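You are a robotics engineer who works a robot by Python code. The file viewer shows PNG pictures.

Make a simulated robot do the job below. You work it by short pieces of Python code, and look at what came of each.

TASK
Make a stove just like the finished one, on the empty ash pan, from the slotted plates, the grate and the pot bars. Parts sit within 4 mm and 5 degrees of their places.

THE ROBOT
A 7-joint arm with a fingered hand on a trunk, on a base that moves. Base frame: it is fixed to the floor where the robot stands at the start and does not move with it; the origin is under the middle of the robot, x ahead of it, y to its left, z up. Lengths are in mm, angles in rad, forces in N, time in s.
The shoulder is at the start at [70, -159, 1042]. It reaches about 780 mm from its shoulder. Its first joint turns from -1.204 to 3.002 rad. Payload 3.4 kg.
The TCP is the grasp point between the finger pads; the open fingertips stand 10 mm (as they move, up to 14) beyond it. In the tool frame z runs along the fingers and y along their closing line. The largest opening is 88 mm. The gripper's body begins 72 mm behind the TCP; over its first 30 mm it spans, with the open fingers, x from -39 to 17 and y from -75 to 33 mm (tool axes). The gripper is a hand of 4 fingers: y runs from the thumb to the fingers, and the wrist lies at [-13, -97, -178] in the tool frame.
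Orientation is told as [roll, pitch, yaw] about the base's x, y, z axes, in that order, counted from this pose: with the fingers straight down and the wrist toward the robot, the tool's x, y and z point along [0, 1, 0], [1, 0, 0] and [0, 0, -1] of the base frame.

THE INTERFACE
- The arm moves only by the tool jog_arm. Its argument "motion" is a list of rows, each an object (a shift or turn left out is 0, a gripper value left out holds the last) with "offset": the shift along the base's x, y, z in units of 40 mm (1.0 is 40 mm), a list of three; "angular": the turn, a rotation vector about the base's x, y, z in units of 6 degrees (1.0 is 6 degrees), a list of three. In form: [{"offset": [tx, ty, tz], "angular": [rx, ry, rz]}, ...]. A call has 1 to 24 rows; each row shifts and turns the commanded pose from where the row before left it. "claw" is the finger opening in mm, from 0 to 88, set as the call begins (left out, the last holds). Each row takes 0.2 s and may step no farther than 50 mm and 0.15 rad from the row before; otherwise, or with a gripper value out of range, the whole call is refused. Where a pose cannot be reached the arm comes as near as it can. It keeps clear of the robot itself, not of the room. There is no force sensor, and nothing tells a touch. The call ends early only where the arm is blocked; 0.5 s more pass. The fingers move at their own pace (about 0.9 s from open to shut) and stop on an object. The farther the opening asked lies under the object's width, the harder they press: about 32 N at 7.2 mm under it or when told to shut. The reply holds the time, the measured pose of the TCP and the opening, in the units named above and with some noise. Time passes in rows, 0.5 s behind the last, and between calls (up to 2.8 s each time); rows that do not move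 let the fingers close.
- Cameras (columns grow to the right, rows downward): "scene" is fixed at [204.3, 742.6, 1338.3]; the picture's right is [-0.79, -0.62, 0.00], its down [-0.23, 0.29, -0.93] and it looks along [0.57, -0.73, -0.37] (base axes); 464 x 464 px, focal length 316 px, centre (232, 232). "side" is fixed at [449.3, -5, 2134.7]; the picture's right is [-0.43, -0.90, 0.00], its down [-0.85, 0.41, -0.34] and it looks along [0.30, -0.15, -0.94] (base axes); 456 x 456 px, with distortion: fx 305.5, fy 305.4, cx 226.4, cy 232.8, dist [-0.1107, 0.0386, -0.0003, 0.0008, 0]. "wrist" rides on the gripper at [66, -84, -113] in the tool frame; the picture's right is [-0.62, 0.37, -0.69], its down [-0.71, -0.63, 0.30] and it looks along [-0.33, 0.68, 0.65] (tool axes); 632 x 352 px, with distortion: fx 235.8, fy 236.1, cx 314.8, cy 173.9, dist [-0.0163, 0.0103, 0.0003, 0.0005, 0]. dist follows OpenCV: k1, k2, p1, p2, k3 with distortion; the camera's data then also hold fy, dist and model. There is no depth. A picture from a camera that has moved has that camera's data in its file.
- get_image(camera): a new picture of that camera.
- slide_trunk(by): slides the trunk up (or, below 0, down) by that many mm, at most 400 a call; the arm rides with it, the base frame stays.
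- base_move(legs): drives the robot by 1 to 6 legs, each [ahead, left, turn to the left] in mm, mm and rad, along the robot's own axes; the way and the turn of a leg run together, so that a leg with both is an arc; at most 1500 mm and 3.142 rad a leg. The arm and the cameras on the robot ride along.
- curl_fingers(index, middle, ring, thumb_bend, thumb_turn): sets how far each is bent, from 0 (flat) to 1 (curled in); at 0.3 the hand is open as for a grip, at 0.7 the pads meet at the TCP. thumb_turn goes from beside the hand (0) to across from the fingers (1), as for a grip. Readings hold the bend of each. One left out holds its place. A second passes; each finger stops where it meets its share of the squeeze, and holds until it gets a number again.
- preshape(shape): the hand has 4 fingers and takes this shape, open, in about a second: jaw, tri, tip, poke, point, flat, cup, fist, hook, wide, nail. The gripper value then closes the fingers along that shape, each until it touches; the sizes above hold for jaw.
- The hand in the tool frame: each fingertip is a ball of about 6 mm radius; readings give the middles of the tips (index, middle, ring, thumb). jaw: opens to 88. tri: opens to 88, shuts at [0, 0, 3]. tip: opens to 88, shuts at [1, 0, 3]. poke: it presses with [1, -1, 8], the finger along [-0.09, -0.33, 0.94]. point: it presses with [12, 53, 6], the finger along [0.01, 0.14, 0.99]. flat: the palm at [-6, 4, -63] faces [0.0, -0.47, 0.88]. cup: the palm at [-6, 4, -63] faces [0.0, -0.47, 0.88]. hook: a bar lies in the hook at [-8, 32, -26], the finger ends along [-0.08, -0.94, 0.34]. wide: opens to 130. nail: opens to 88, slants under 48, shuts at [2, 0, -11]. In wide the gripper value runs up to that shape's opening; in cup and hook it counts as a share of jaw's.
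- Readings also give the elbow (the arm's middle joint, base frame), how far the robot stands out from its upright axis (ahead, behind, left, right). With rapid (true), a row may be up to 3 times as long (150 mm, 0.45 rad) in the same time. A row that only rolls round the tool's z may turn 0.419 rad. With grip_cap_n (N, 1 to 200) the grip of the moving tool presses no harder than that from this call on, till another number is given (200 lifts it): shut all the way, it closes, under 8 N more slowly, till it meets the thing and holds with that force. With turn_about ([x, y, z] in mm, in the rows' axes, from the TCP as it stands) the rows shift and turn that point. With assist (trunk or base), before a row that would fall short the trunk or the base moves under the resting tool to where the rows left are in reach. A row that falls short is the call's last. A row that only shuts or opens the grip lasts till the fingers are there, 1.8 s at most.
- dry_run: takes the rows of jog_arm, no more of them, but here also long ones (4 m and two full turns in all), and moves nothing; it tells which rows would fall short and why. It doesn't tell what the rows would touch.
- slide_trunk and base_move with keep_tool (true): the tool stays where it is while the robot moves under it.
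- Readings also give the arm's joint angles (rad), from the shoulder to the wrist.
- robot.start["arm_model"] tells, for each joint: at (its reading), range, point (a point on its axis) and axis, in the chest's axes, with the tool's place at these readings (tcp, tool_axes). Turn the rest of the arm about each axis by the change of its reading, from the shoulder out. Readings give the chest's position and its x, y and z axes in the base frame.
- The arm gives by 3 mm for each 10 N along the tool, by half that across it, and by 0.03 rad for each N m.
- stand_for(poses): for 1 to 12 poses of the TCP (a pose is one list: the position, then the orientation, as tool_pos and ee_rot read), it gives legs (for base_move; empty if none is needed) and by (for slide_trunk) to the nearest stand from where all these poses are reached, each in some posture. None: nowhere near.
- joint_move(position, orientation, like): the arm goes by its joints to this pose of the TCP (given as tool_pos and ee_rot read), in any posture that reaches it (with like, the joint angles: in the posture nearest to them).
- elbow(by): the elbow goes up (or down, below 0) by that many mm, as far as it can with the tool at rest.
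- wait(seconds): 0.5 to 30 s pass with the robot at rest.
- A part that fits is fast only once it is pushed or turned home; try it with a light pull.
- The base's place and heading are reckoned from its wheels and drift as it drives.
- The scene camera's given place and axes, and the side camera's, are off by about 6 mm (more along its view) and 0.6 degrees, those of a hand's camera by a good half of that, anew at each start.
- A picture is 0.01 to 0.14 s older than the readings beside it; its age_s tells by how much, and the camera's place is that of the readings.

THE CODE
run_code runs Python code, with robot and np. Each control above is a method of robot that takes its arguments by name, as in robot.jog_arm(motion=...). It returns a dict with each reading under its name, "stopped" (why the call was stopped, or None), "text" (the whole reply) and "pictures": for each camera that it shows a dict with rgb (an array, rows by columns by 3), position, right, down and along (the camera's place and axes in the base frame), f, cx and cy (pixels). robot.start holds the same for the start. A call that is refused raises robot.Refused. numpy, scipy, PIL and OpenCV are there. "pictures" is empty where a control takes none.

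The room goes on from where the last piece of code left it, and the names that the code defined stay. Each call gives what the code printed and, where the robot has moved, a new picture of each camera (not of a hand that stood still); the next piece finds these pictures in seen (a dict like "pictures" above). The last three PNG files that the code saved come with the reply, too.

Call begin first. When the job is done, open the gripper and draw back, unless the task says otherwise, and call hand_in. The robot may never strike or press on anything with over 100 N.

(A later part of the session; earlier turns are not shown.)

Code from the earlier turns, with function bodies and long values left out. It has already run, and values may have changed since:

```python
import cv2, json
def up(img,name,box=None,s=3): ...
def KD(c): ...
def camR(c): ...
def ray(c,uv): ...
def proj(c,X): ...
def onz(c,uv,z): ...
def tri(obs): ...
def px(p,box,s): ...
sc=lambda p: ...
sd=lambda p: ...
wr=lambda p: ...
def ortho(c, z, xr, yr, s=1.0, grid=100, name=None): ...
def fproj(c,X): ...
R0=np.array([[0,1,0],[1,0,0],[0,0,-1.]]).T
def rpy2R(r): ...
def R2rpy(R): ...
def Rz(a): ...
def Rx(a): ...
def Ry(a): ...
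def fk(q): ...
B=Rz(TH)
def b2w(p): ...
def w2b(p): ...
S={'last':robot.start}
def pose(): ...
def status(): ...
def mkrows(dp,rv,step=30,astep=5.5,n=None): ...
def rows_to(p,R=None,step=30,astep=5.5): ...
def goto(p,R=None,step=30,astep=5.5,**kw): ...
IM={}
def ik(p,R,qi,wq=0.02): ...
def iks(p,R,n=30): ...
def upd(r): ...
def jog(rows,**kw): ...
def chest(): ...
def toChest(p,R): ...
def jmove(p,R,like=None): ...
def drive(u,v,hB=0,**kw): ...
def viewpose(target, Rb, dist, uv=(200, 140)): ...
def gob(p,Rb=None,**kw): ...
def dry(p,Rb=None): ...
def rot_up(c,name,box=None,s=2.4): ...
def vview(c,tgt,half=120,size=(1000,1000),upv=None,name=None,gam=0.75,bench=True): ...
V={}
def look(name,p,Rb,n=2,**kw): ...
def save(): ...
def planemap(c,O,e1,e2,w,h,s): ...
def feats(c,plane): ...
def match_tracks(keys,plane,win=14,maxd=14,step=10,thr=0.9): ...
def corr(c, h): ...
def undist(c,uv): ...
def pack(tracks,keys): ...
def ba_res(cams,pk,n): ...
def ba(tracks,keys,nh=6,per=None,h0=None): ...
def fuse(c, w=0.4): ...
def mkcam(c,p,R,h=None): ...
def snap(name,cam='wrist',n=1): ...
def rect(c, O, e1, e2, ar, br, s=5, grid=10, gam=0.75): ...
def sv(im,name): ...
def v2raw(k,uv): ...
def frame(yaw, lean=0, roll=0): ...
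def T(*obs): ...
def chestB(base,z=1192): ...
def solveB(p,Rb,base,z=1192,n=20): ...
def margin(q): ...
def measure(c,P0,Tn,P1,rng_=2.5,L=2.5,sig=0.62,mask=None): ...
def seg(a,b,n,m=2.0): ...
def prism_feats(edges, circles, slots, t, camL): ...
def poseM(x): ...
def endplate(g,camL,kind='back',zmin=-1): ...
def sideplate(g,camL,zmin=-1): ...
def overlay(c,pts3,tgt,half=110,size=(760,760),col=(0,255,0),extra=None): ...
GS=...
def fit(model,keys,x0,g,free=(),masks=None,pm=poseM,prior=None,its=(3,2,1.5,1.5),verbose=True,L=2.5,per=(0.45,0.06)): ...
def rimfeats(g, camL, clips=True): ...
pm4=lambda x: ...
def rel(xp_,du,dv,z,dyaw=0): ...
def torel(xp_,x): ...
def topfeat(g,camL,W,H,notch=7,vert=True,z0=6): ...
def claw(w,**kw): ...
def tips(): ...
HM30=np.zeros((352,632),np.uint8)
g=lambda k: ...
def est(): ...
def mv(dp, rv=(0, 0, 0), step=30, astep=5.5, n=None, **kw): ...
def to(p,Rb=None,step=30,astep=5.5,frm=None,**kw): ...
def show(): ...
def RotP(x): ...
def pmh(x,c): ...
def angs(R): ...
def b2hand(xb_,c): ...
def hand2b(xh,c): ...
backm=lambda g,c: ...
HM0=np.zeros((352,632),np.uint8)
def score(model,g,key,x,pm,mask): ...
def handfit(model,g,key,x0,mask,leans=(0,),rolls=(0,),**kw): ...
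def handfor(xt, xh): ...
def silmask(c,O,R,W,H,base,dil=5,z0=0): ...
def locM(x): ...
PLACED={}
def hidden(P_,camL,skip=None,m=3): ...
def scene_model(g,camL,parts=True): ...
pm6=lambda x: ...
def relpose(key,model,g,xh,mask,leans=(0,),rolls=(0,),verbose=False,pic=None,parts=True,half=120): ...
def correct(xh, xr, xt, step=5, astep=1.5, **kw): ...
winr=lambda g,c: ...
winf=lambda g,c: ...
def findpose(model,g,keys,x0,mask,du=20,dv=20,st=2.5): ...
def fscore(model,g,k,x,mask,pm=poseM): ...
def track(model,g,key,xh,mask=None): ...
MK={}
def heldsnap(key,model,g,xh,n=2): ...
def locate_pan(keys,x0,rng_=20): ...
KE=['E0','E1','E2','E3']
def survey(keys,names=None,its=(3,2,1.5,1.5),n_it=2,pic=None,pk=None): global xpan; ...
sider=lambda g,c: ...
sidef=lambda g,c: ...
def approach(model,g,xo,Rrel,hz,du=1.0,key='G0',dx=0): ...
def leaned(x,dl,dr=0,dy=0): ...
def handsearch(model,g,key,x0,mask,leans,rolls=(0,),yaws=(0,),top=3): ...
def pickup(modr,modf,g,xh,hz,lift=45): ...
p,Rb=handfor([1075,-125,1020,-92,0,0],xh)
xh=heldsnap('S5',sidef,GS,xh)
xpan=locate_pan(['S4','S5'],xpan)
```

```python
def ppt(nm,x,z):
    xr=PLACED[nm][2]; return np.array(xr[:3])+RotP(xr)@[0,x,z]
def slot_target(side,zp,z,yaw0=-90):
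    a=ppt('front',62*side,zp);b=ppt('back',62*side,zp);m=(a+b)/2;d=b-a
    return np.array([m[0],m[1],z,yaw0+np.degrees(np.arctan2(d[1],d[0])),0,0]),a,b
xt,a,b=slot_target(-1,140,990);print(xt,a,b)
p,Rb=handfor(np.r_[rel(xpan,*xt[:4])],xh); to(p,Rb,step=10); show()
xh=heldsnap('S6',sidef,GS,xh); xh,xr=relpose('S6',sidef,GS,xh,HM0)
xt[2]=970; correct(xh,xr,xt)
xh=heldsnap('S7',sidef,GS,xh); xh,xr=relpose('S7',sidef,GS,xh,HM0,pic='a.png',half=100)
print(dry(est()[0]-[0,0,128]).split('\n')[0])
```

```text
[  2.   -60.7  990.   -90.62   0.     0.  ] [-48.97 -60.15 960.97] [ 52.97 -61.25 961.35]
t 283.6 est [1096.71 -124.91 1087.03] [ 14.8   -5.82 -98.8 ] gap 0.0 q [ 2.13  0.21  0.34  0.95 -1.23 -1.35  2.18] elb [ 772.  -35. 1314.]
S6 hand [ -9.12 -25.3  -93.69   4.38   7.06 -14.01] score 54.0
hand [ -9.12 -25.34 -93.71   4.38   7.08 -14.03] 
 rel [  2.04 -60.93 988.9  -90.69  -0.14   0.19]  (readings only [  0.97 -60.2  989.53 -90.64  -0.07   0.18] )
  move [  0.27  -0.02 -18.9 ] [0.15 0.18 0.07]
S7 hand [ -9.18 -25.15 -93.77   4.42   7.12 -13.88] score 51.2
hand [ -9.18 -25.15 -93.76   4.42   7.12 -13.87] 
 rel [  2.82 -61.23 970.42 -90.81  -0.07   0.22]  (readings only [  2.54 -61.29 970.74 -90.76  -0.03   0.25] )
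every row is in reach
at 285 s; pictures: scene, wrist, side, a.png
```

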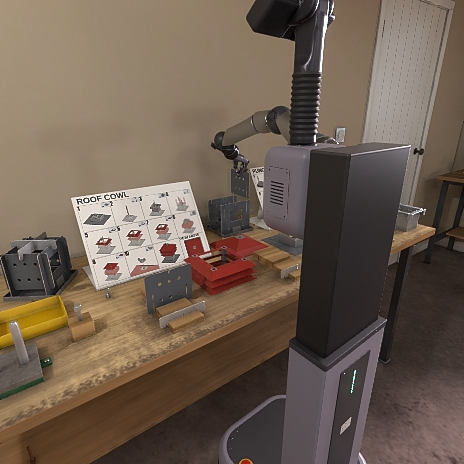

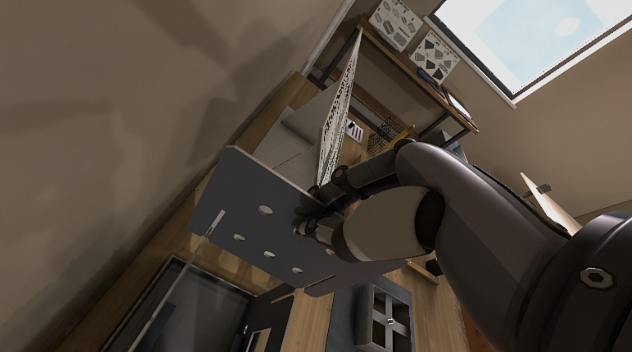

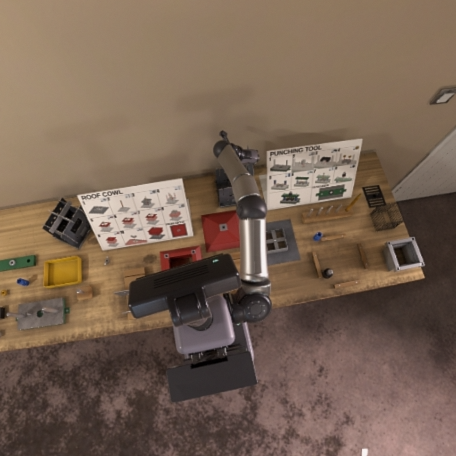

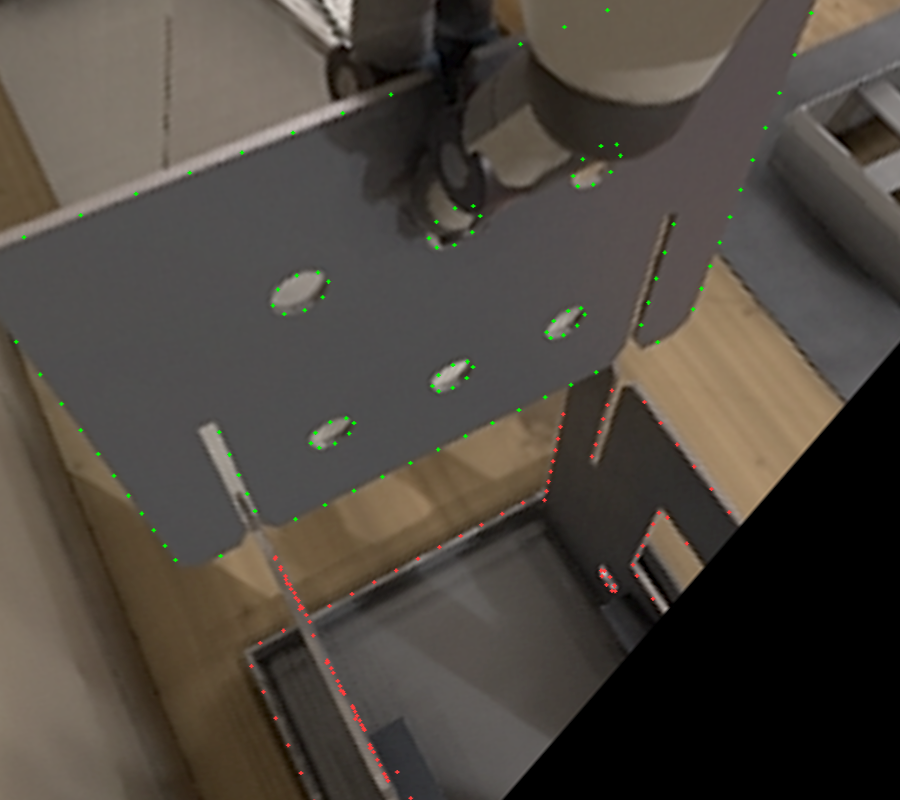

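```python
def descend(model,g,xh,xr,targets,key,step=2.5,gain=0.7,pic=None):
    for i,xt in enumerate(targets):
        xt=np.array(xt,float); xg=xr+gain*(xt-xr); xg[2]=xt[2]
        correct(xh,xr,xg,step=step)
        xh0=xh; c=snap(key,n=2); xh=track(model,g,key,xh); MK[key]=silmask(c,*pmh(xh,c),g['W'],g['H'],HM0)
        xh,xr=relpose(key,model,g,xh,HM0,pic=pic)
        if xr[2]-xt[2]>2.5 or abs(xh[2]-xh0[2])>1.2 or S['short']: print('CAUGHT?'); break
    return xh,xr
tgs=[[1.7,-60.7,z,-90.6,0,0] for z in (952,930)]
xh,xr=descend(sidef,GS,xh,xr,tgs,'S8',pic='a.png')
```

```text
move [ -0.51   0.31 -18.42] [0.05 0.15 0.15]
S8 hand [ -9.12 -25.25 -93.7    4.44   7.07 -13.97] score 52.6
hand [ -9.12 -25.26 -93.68   4.46   7.08 -13.97] 
 rel [  2.12 -60.3  951.17 -90.24  -0.04   0.13]  (readings only [  0.67 -59.53 951.42 -90.18   0.05   0.16] )
  move [ -0.15  -0.33 -21.17] [ 0.03  0.09 -0.26]
S8 hand [ -9.03 -25.09 -93.79   4.54   7.03 -13.88] score 51.1
hand [ -9.05 -25.07 -93.73   4.55   7.02 -13.87] 
 rel [  0.88 -59.99 929.15 -90.45   0.08  -0.09]  (readings only [  0.52 -59.16 929.96 -90.4    0.16  -0.14] )
at 289 s; pictures: scene, wrist, side, a.png
```

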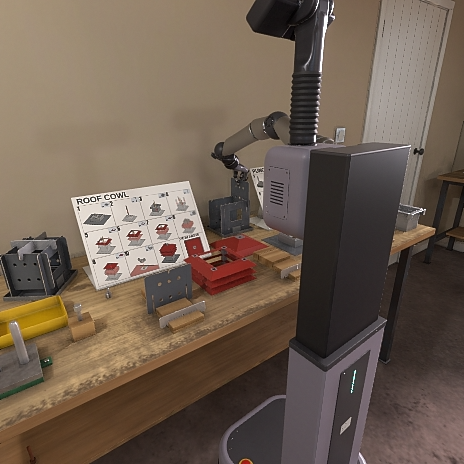

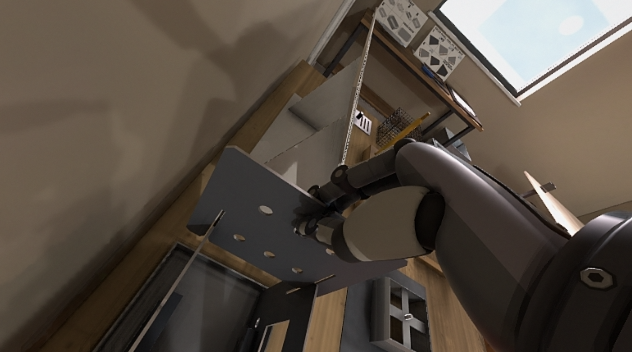

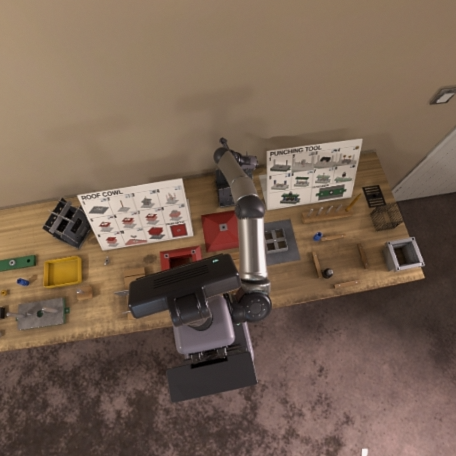

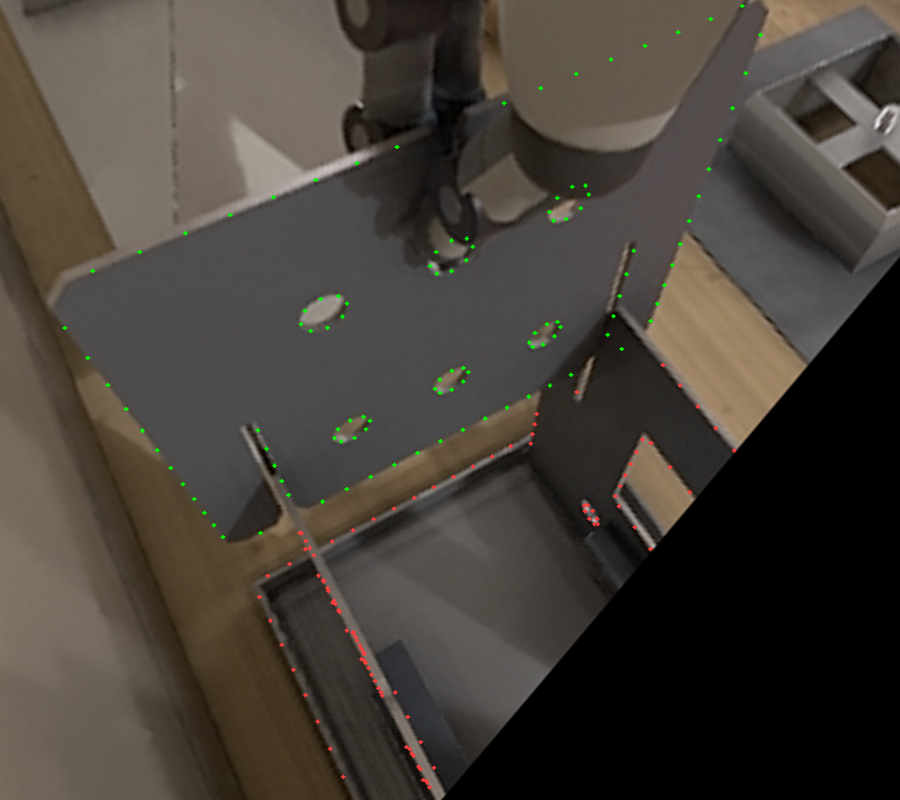

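```python
tgs=[[1.2,-60.6,z,-90.6,0,0] for z in (908,895,880)]
xh,xr=descend(sidef,GS,xh,xr,tgs,'S9',pic='a.png',step=2)
```

```text
move [  0.11  -0.33 -21.15] [-0.06 -0.06 -0.1 ]
S9 hand [ -9.01 -25.08 -93.65   4.58   6.98 -13.89] score 47.8
hand [ -9.01 -25.07 -93.64   4.59   6.99 -13.87] 
 rel [  0.65 -59.52 909.28 -90.42  -0.    -0.25]  (readings only [  0.18 -58.71 909.82 -90.39   0.07  -0.17] )
  move [  0.05  -0.76 -14.27] [-0.01 -0.18 -0.13]
S9 hand [ -7.38 -25.32 -93.87   4.56   5.95 -13.96] score 44.0
hand [ -7.36 -25.33 -93.88   4.55   5.93 -13.98] 
 rel [  0.7  -61.31 894.75 -90.69  -0.94  -0.42]  (readings only [ -0.4  -61.84 894.61 -90.65  -0.96  -0.31] )
  move [ -0.18  -0.61 -14.73] [ 0.64 -0.32  0.07]
S9 hand [ -8.1  -25.39 -93.84   4.65   6.42 -13.94] score 39.7
hand [ -8.1  -25.38 -93.79   4.68   6.41 -13.94] 
 rel [  1.26 -60.45 880.18 -90.53   0.12  -0.16]  (readings only [  0.58 -61.53 880.94 -90.44   0.08  -0.05] )
at 296 s; pictures: scene, wrist, side, a.png
```

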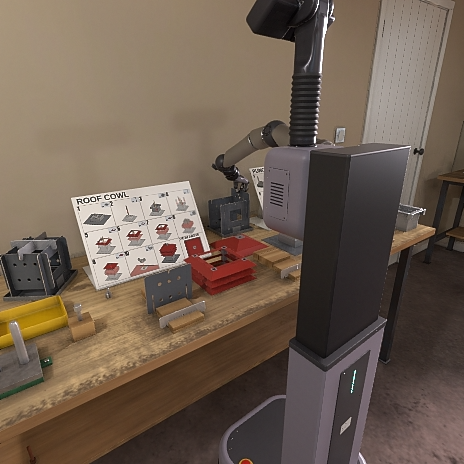

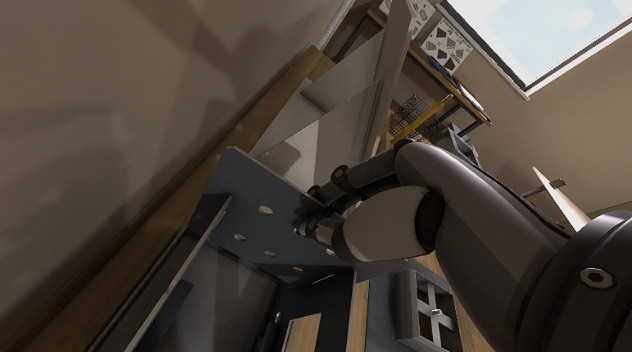

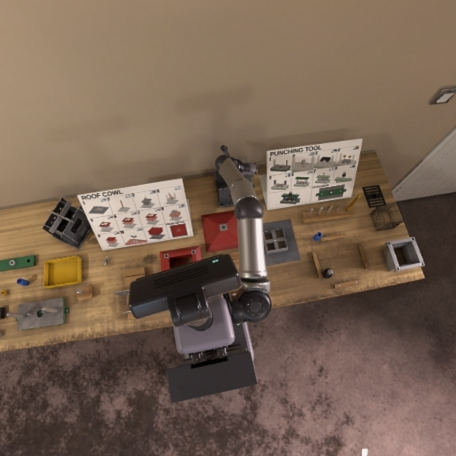

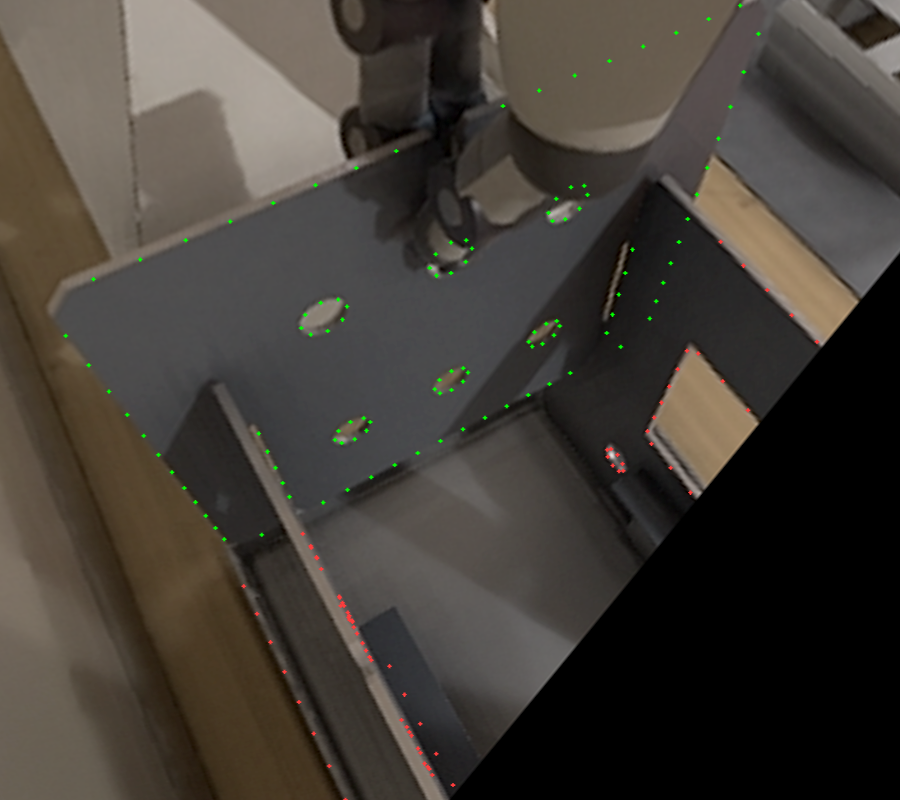

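```python
tgs=[[0.8,-60.6,z,-90.6,0,0] for z in (862,849,844.8)]
xh,xr=descend(sidef,GS,xh,xr,tgs,'S10',step=2)
```

```text
move [ -0.51   0.06 -18.18] [-0.09 -0.11 -0.05]
S10 hand [ -8.16 -25.72 -93.76   4.76   6.49 -14.11] score 38.5
hand [ -8.16 -25.74 -93.75   4.76   6.5  -14.13] 
 rel [  1.03 -61.21 864.18 -90.33  -0.14  -0.12]  (readings only [  0.38 -60.74 863.32 -90.31  -0.11  -0.01] )
  move [ -0.29   0.27 -15.18] [ 0.1  -0.09 -0.19]
S10 hand [ -6.68 -26.04 -98.85   4.55   7.66 -14.13] score 30.2
hand [ -6.65 -26.07 -98.93   4.51   7.65 -14.16] 
 rel [  1.68 -63.29 841.61 -90.75   1.14   0.02]  (readings only [  1.03 -63.21 841.78 -90.81   1.14   0.01] )
CAUGHT?
at 300 s; pictures: scene, wrist, side
```

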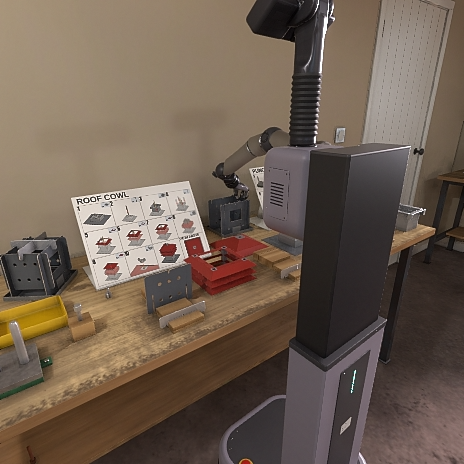

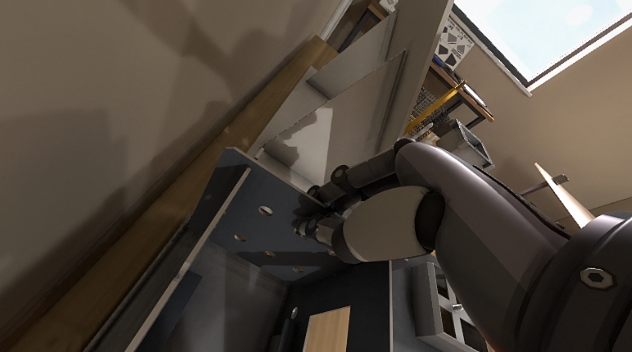

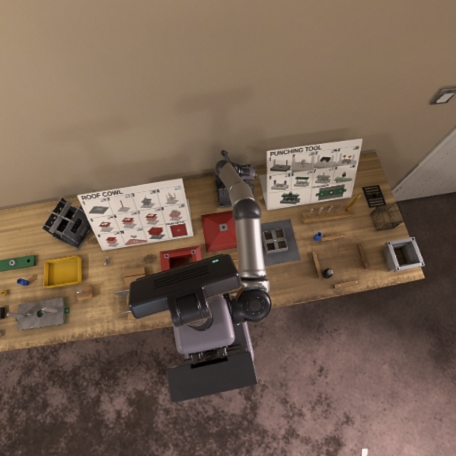

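```python
c=IM['S10']; xprev=np.array([-8.16,-25.74,-93.75,4.76,6.5,-14.13])
def feats_w(model,g,c,xh):
    O,R=pmh(xh,c);a,_,_=model(g,R.T@(c['position']-O));return a@R.T+O
x2=fit(sidef,['S10'],xprev,GS,masks=HM0,pm=pmh,per=None,its=(1.5,1.5),prior=[1,1,1,.5,.5,.5])[0]
print(torel(xpan,hand2b(x2,c)))
sv(overlay(c,feats_w(sidef,GS,c,x2),c['tp']-[0,0,30],half=95,size=(900,800)),'a.png'); show()
```

```text
pose [ -8.07 -25.53 -94.16   4.83   6.52 -13.96] +- [0.14 0.17 0.42 0.18 0.11 0.14] {}
   {'S10': (34, 0.11)}
[  0.58 -61.3  846.38 -90.77  -0.03   0.17]
t 300.0 est [1096.52 -126.1   944.27] [ 14.69  -5.14 -99.23] gap 0.0 q [ 1.86  0.18  0.28  0.91 -1.25 -1.17  2.36] elb [ 797.  -29. 1243.]
at 300 s; pictures: a.png
```

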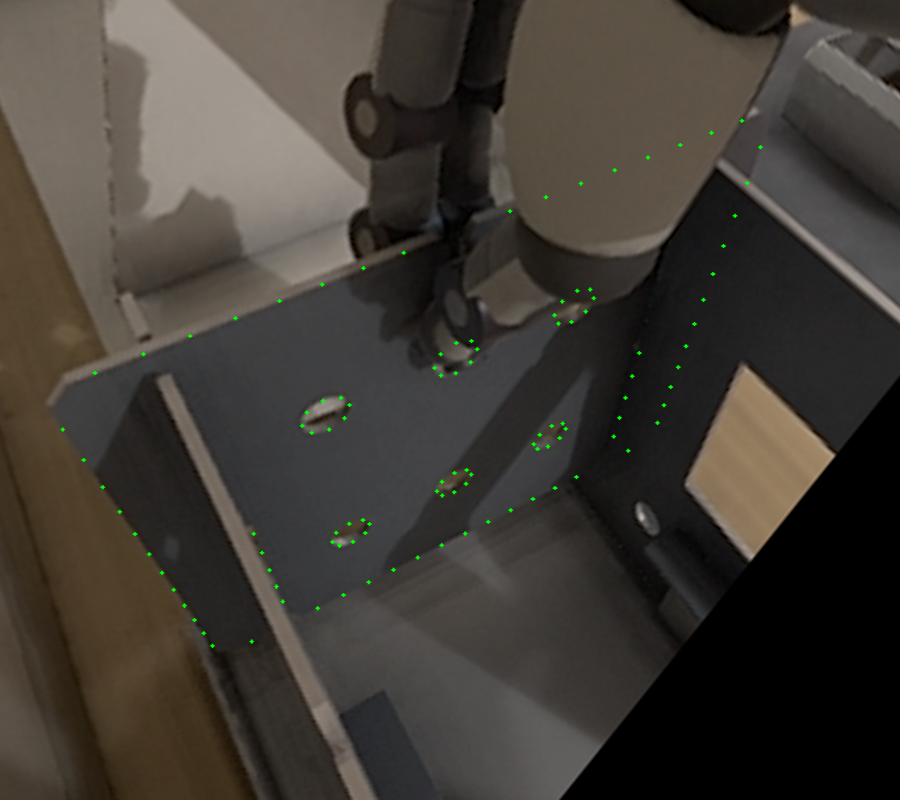

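```python
mv([0,0,-2],step=1); show()
claw(24); tips()
mv([0,0,50],step=10); snap('E0',n=2)
look('E1',[1060,-50,1030],Rz(-70)@Rx(5)@R0)
look('E2',[1075,-60,1035],Rz(-30)@R0)
look('E3',[1060,-90,1040],Rz(20)@R0)
PLACED['sideR']=(sidef,GS,np.array([0.7,-61,845.5,-90.6,0,0]))
survey(KE,pic='a.png',pk=['E1','E3'],n_it=2); save()
```

```text
t 300.7 est [1096.7  -126.43  943.19] [ 14.67  -5.18 -99.26] gap 0.0 q [ 1.85  0.18  0.28  0.91 -1.25 -1.17  2.36] elb [ 794.  -29. 1241.]
tri gap 23.6 bend [0.59, 0.6, 0.95, 0.59, 1.0] tips [[7.6, 18.1, 3.4], [-8.1, 17.4, 3.2], [-21.0, -6.5, -46.8], [-0.2, -18.8, 2.6]]
t 306.2 tcp [1009.  -328.9 1029.7] bench [1060.03  -51.   1029.7 ] rpyB [  5.21   0.4  -69.73] gap 23.8 
 q [ 2.25  0.28  0.4   1.39 -1.32 -1.08  2.02] elbowB [ 751.88  -50.9  1339.  ] base [481.1, 48.0, -0.263] chest z 1191.7
t 308.8 tcp [1020.6 -340.6 1034.5] bench [1074.3   -59.22 1034.5 ] rpyB [  0.06  -0.23 -30.31] gap 23.8 
 q [ 2.3   0.46  0.41  1.48 -1.49 -0.76  1.41] elbowB [ 731.75 -101.61 1345.  ] base [481.1, 48.0, -0.263] chest z 1192.0
t 311.9 tcp [ 997.7 -367.3 1041. ] bench [1059.26  -91.02 1041.  ] rpyB [ 0.   -0.11 20.11] gap 23.8 
 q [ 2.18  0.9   0.73  1.42 -1.1  -0.67 -0.07] elbowB [ 690.46 -192.84 1282.2 ] base [481.1, 48.0, -0.263] chest z 1191.2
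pose [1097.12  -65.08   -2.08] +- [0.24 0.25 0.04] {}
   {'E0': (95, 0.11), 'E1': (159, 0.11), 'E2': (152, 0.15), 'E3': (135, 0.11)}
back [ 49.64  -0.05 821.21   0.22   0.78   0.09]
front [-50.76   1.35 821.32   0.66  -0.     0.11]
sideR [  0.47 -61.89 845.28 -90.85   0.01   0.12]
pan [1097.    -64.87   -2.01]
at 312 s; pictures: scene, wrist, side, a.png
```

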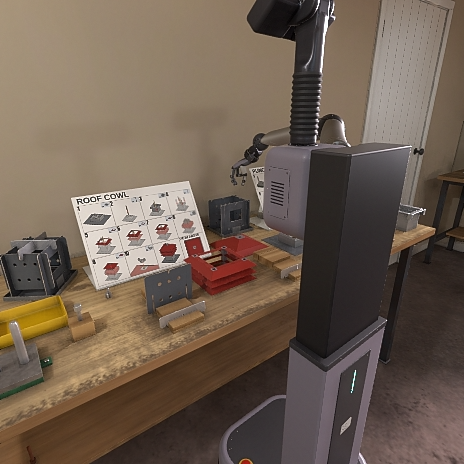

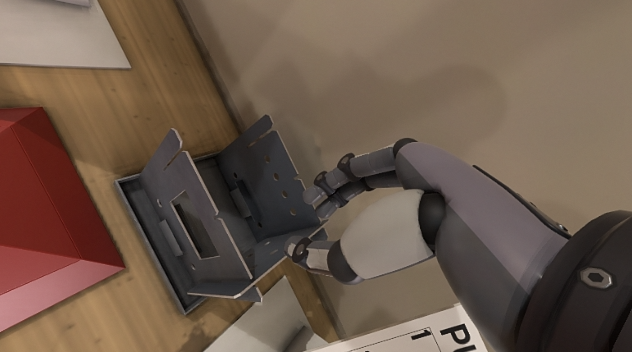

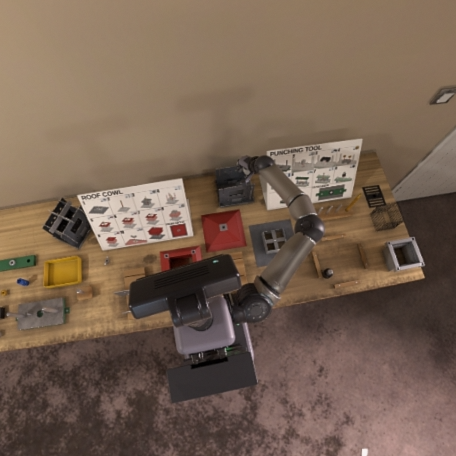

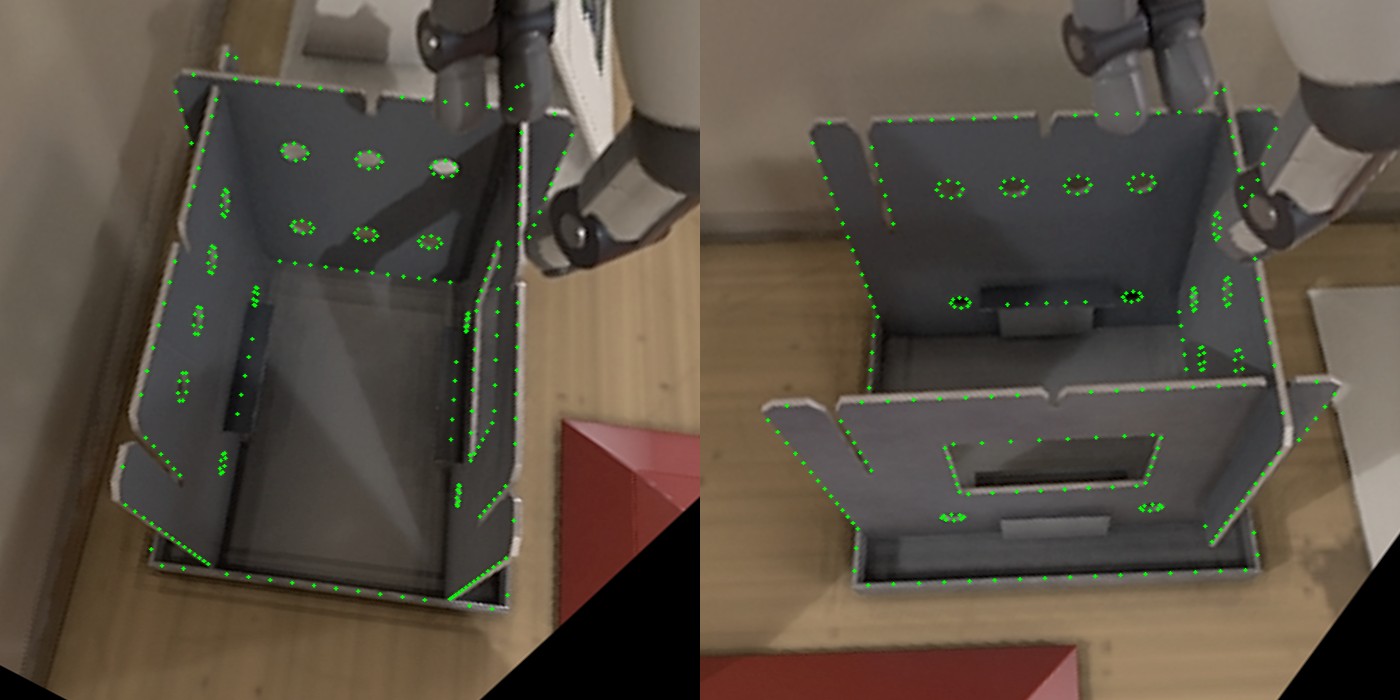

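```python
to([1020,-60,1110],Rz(10)@R0); to([960,-40,1190],R0,step=25); claw(34)
r=drive(280,170); r=drive(280,-500); show()
c=snap('Q0',n=2); V['Q0']=vview(c,[930,-700,840],200,size=(900,800),name='a.png')
```

```text
t 321.4 est [ 792.85 -707.42 1189.45] [-0.   -0.05  0.02] gap 33.1 q [ 2.77  0.93  0.65  1.87 -1.37 -1.06  0.73] elb [ 445. -867. 1352.]
at 321 s; pictures: scene, wrist, side, a.png
```

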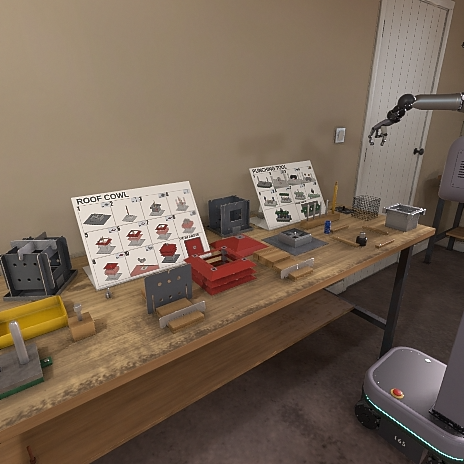

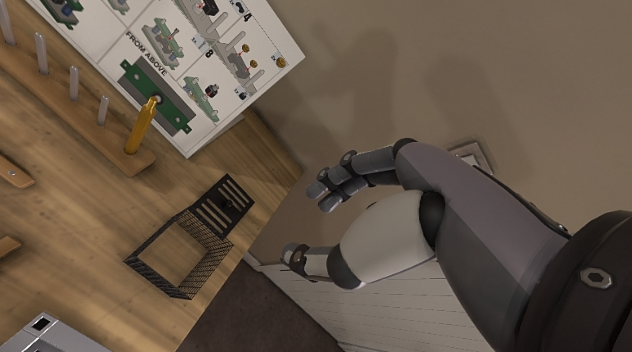

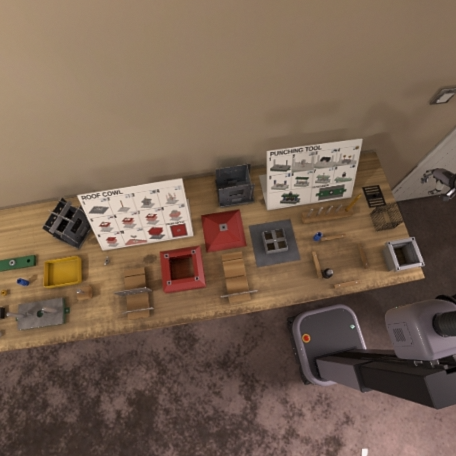

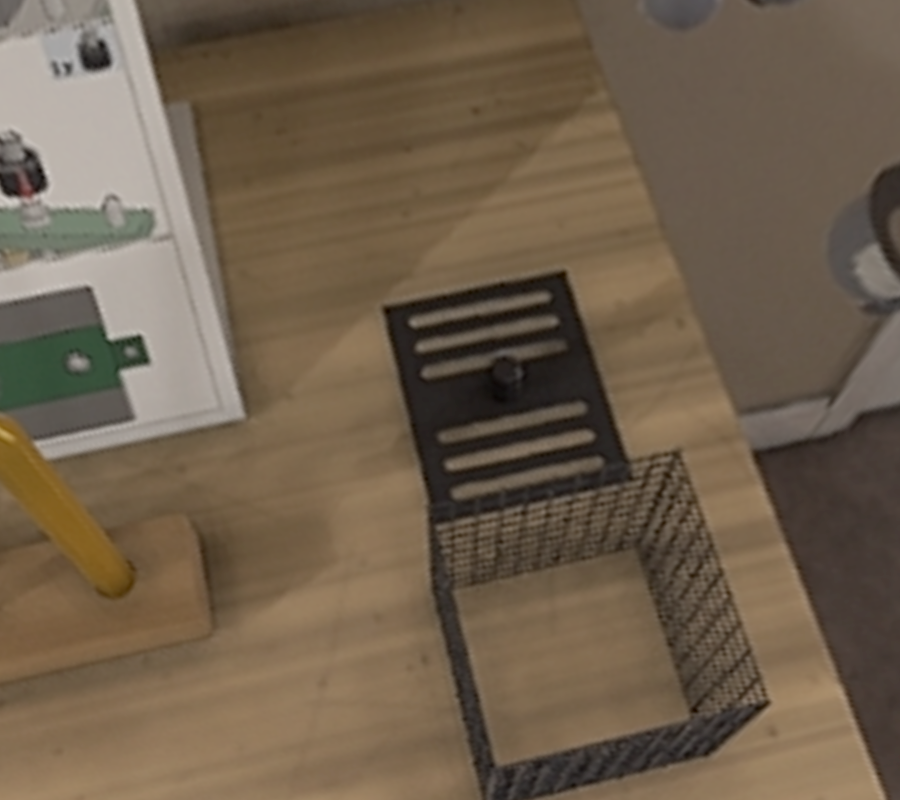

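```python
look('Q1',[930,-750,1080],Rz(0)@R0)
look('Q2',[950,-760,1000],Rz(30)@R0)
look('Q3',[930,-730,1060],Rz(-35)@R0)
for k,n in [('Q1','a.png'),('Q2','b.png'),('Q3','c.png')]: V[k]=vview(IM[k],[920,-710,850],140,size=(800,800),name=n)
```

```text
t 323.9 tcp [ 701.5 -967.6 1080.6] bench [ 931.96 -748.2  1080.6 ] rpyB [-0.06  0.06  0.  ] gap 33.1 
 q [ 2.2   0.72  0.72  1.28 -1.28 -0.75  0.45] elbowB [ 552.21 -823.27 1306.8 ] base [147.3, -549.5, -0.267] chest z 1192.4
t 326.8 tcp [ 715.2 -984.   999.5] bench [ 949.5 -760.4  999.5] rpyB [ 0.06 -0.11 30.08] gap 33.1 
 q [ 1.77  0.73  1.08  0.9  -0.88 -0.81 -0.59] elbowB [ 579.69 -821.76 1223.6 ] base [147.3, -549.5, -0.267] chest z 1192.4
t 330.3 tcp [ 704.7 -949.1 1059.8] bench [ 930.17 -729.51 1059.8 ] rpyB [  0.11   0.   -34.83] gap 33.1 
 q [ 2.26  0.43  0.47  1.31 -1.39 -0.87  1.32] elbowB [ 572.99 -754.44 1334.2 ] base [147.3, -549.5, -0.267] chest z 1191.0
at 330 s; pictures: scene, wrist, side, a.png, b.png, c.png
```

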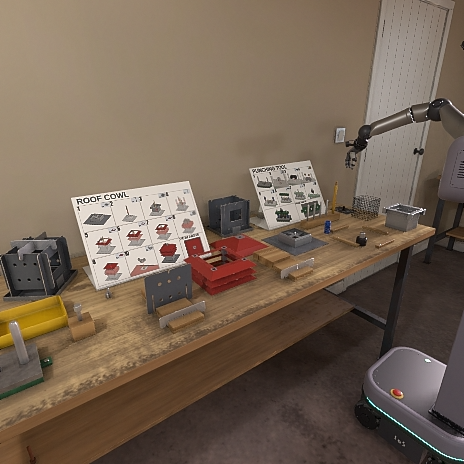

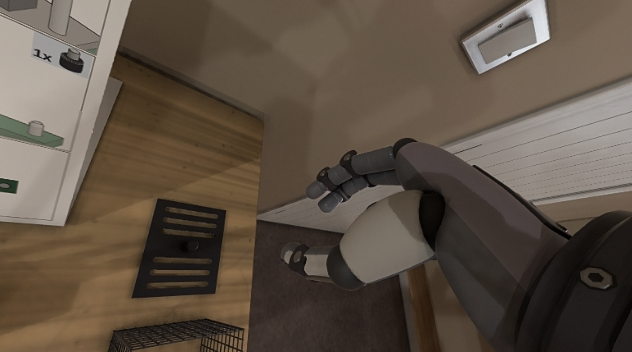

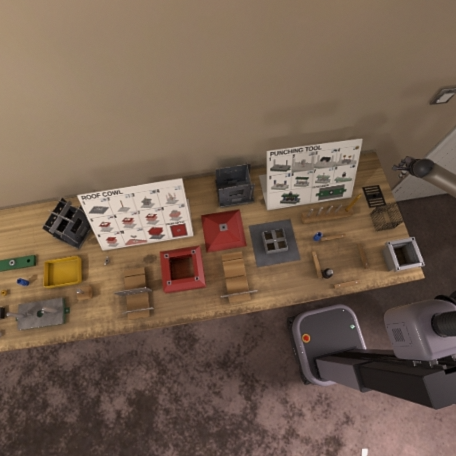

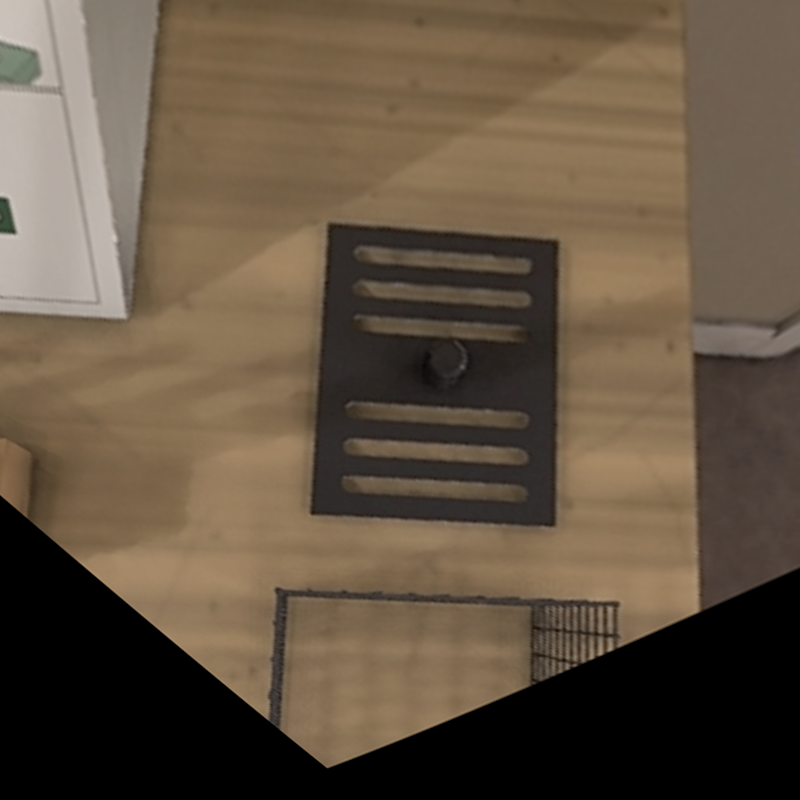

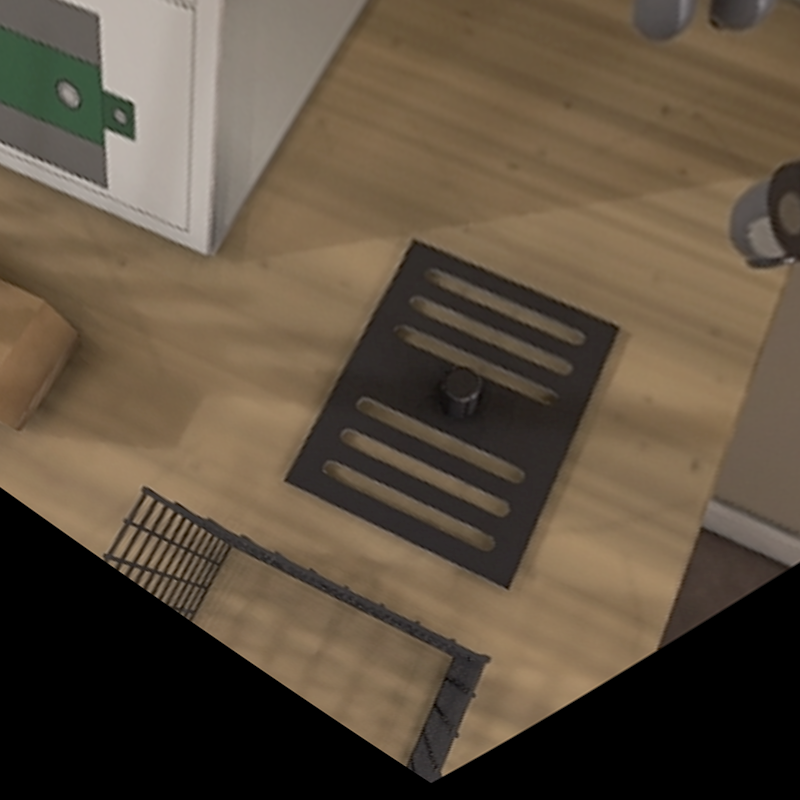

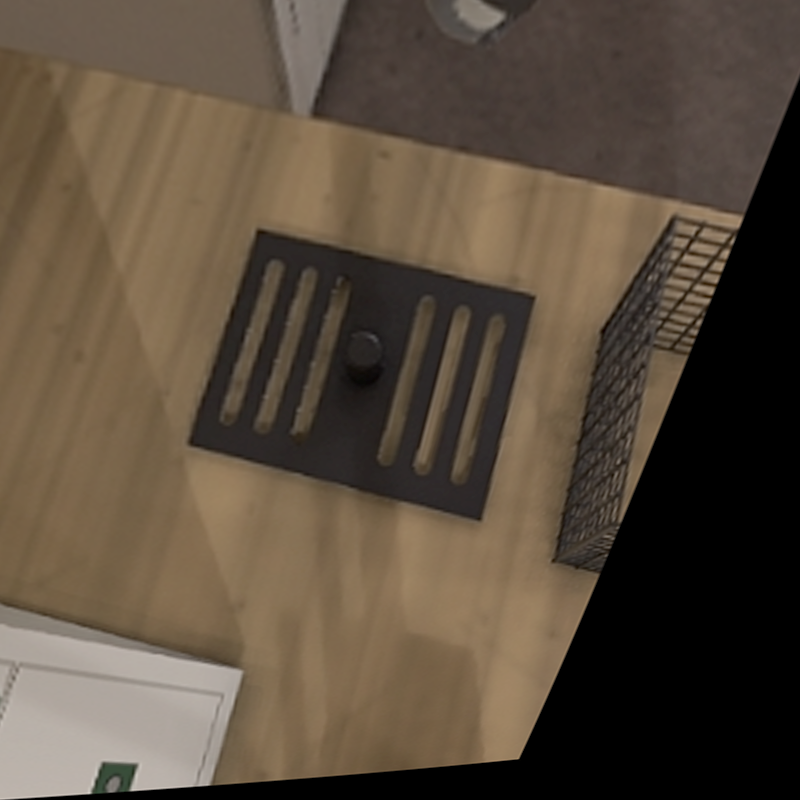

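```python
for nm,o in {'g FL':[('Q0',(384,307)),('Q1',(329,224)),('Q2',(413,239)),('Q3',(189,444))],
'g FR':[('Q0',(565,270)),('Q1',(559,240)),('Q2',(620,327)),('Q3',(259,229))],
'g NL':[('Q1',(311,514)),('Q2',(285,481)),('Q3',(481,521))],
'g NR':[('Q1',(555,526)),('Q2',(509,589)),('Q3',(535,295))],
'knob top':[('Q0',(507,369)),('Q1',(447,359)),('Q2',(462,384)),('Q3',(365,350))],
'mesh top FR':[('Q0',(679,451)),('Q1',(619,603)),('Q2',(488,658)),('Q3',(674,216))],
'mesh top FL':[('Q0',(430,508)),('Q1',(277,590)),('Q2',(145,488))],
'board corner':[('Q0',(245,419)),('Q1',(128,318)),('Q2',(212,254)),('Q3',(242,670))]}.items(): print(nm,*T(*o))
print('mesh near top',w2b(onz(V['Q0'],(768,702),905)),w2b(onz(V['Q0'],(492,766),905)))
print('pencil base',w2b(onz(V['Q0'],(117,580),845)))
o,d=ray(IM['Q0'],(155,98)); b=onz(V['Q0'],(117,580),845); t=((b-o)[:2]@d[:2])/(d[:2]@d[:2]); print('pencil top',w2b(o+t*d))
print('board top corner',w2b(onz(IM['Q0'],(304,57),1082)))
```

```text
g FL [ 995.04 -684.49  822.12] [[-2.0, 0.3], [-1.0, 0.3], [1.5, 0.0], [1.1, -1.9]]
g FR [ 992.13 -775.97  820.46] [[-0.5, 0.7], [-1.7, 0.5], [1.1, -0.1], [-0.1, -1.8]]
g NL [ 882.34 -679.28  819.02] [[-1.7, 0.4], [0.8, -0.1], [0.2, -1.0]]
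g NR [ 878.49 -771.29  819.61] [[-0.8, 0.5], [0.5, -0.2], [-0.0, -0.4]]
knob top [ 936.6  -727.88  842.65] [[-1.5, 0.1], [-0.2, 0.6], [1.0, 0.2], [0.2, -1.0]]
mesh top FR [ 850.   -763.08  918.88] [[-0.9, 0.2], [-3.0, 0.7], [2.6, 0.6], [0.4, -1.9]]
mesh top FL [ 853.24 -670.95  920.03] [[-1.3, -1.5], [-0.7, 1.2], [1.4, 1.9]]
board corner [ 955.92 -609.24  819.38] [[-0.4, -0.5], [-1.0, -0.1], [-0.8, 1.6], [-0.8, -1.8]]
mesh near top [ 760.1  -764.03  905.  ] [ 765.24 -668.41  905.  ]
pencil base [ 884.97 -546.59  845.  ]
pencil top [ 885.26 -547.13 1014.  ]
board top corner [1104.99 -614.29 1082.  ]
at 330 s; pictures: none, as the robot has not moved
```

```python
SW=np.array([[1,0,0],[0,0,1],[0,-1,0.]])   # prism frame -> grate frame
def grate(g,camL):
    a,b,t=g['a'],g['b'],g['t']
    E=[((-a,-b),(a,-b),12),((a,-b),(a,b),14),((a,b),(-a,b),12),((-a,b),(-a,-b),14)]
    for s in(-1,1):
        for i in range(3):
            z=s*(g['s0']+i*g['ds']);h=g['sw']/2;E+=[((28,z-h),(-28,z-h),3),((-28,z+h),(28,z+h),3)]
    p0,tn,p1=prism_feats(E,[],[],t,SW.T@(camL-[0,0,t/2]))
    return p0@SW.T+[0,0,t/2],tn@SW.T,p1@SW.T+[0,0,t/2]
GG=dict(a=46,b=56.5,t=2,s0=16,ds=14.5,sw=7,W=92,H=2)
KQ=['Q0','Q1','Q2','Q3']
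xg,GG=fit(grate,KQ,[937,-727.8,819.7,-2.2,0,0],GG,free=['a','b','s0','ds','sw'],masks=HM30,prior=[5,5,.5,3,.2,.2],its=(2.5,2,1.5))
c=S['cam']['Q2'];an=np.arange(24)*np.pi/12
kn=lambda r,z:(np.c_[r*np.cos(an),r*np.sin(an),np.full(24,z)]+np.r_[xg[:3]])@B.T
im1=overlay(c,S['feat']['Q2'][0],b2w(xg[:3]),75,size=(700,700),extra=[(kn(6.5,22.5),(255,0,0)),(kn(6.5,2),(255,255,0))])
c=IM['f2'];xf=rel([1056,713.9,55.93],0,0,861,90);O,R=poseM(xf);a,_,_=grate(GG,R.T@(c['position']-O))
v=vview(c,O,75,(700,700),bench=False,gam=0.45);im2=v['rgb']
for u in fproj(v,a@R.T+O): cv2.circle(im2,(int(u[0]),int(u[1])),2,(0,255,0),-1)
sv(np.hstack([im1,im2]),'a.png')
```

```text
pose [ 937.13 -727.36  819.52   -2.48    0.03    0.08] +- [0.34 0.31 0.46 0.06 0.15 0.15] {'a': 46.05, 'b': 57.05, 's0': 17.02, 'ds': 13.96, 'sw': 5.98}
   {'Q0': (77, 0.06), 'Q1': (88, 0.05), 'Q2': (87, 0.06), 'Q3': (85, 0.08)}
at 330 s; pictures: a.png
```

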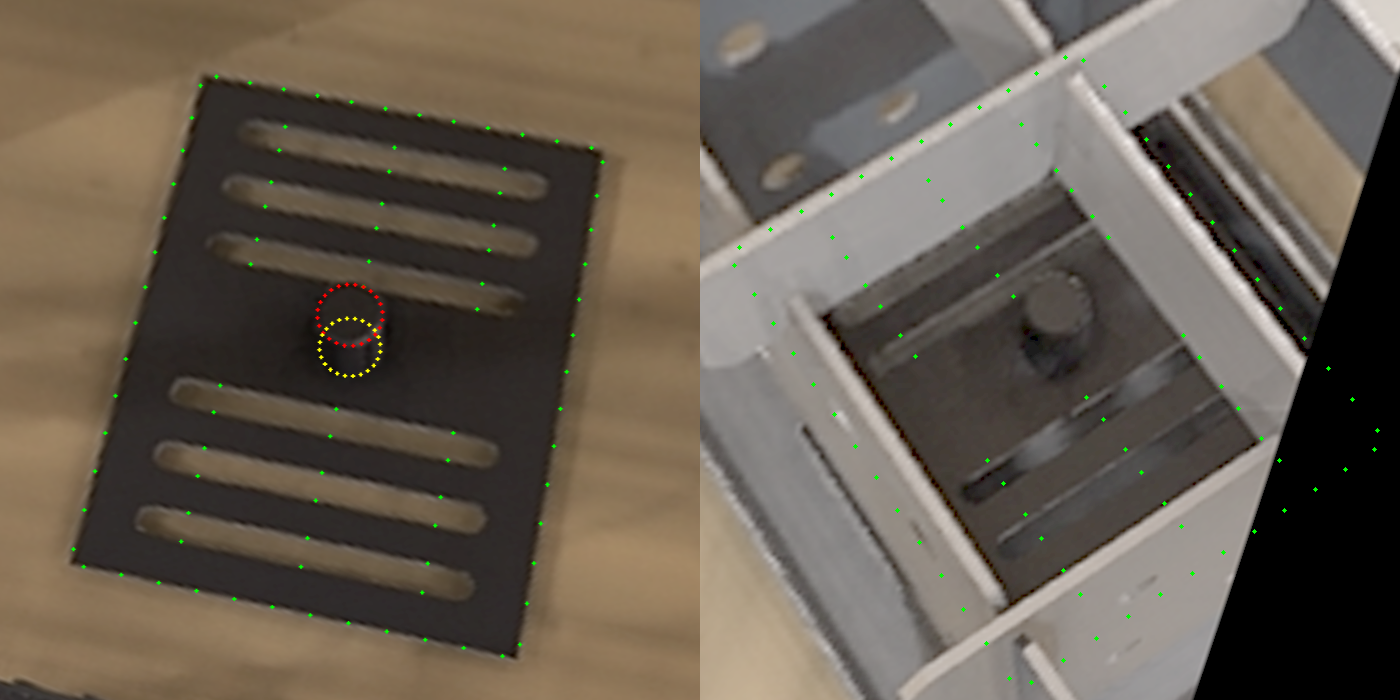

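```python
GG.update(a=46,b=57,s0=17,ds=14,sw=6)
Rg=Rz(xg[3])@Ry(6)@R0
pk_=np.array([xg[0],xg[1],833.5]); pg=pk_-Rg@[0,0,3.0]
claw(32)
to([pg[0],pg[1],1000],Rg,step=20); print(dry(pg,Rg).split('\n')[0])
to(pg+[0,0,45],Rg,step=15); show()
c=snap('Q4',n=2); xh=fit(grate,['Q4'],b2hand(xg,c),GG,masks=HM30,pm=pmh,per=None)[0]; print(hand2b(xh,c))
up(robot.get_image(camera='scene')['pictures']['scene']['rgb'],'a.png',(320,130,440,240),6)
```

```text
every row is in reach
t 334.6 est [ 937.3  -727.87  881.4 ] [ 0.07  5.89 -2.47] gap 32.3 q [ 1.77  0.53  0.65  1.07 -1.28 -0.49  0.56] elb [ 607. -780. 1217.]
pose [  4.97   0.68 -60.03  -2.1   -5.73   0.86] +- [0.34 0.17 0.72 0.22 0.67 0.4 ] {}
   {'Q4': (29, 0.06)}
[ 936.12 -727.06  821.19   -4.56    0.16    0.72]
at 335 s; pictures: scene, wrist, side, a.png
```

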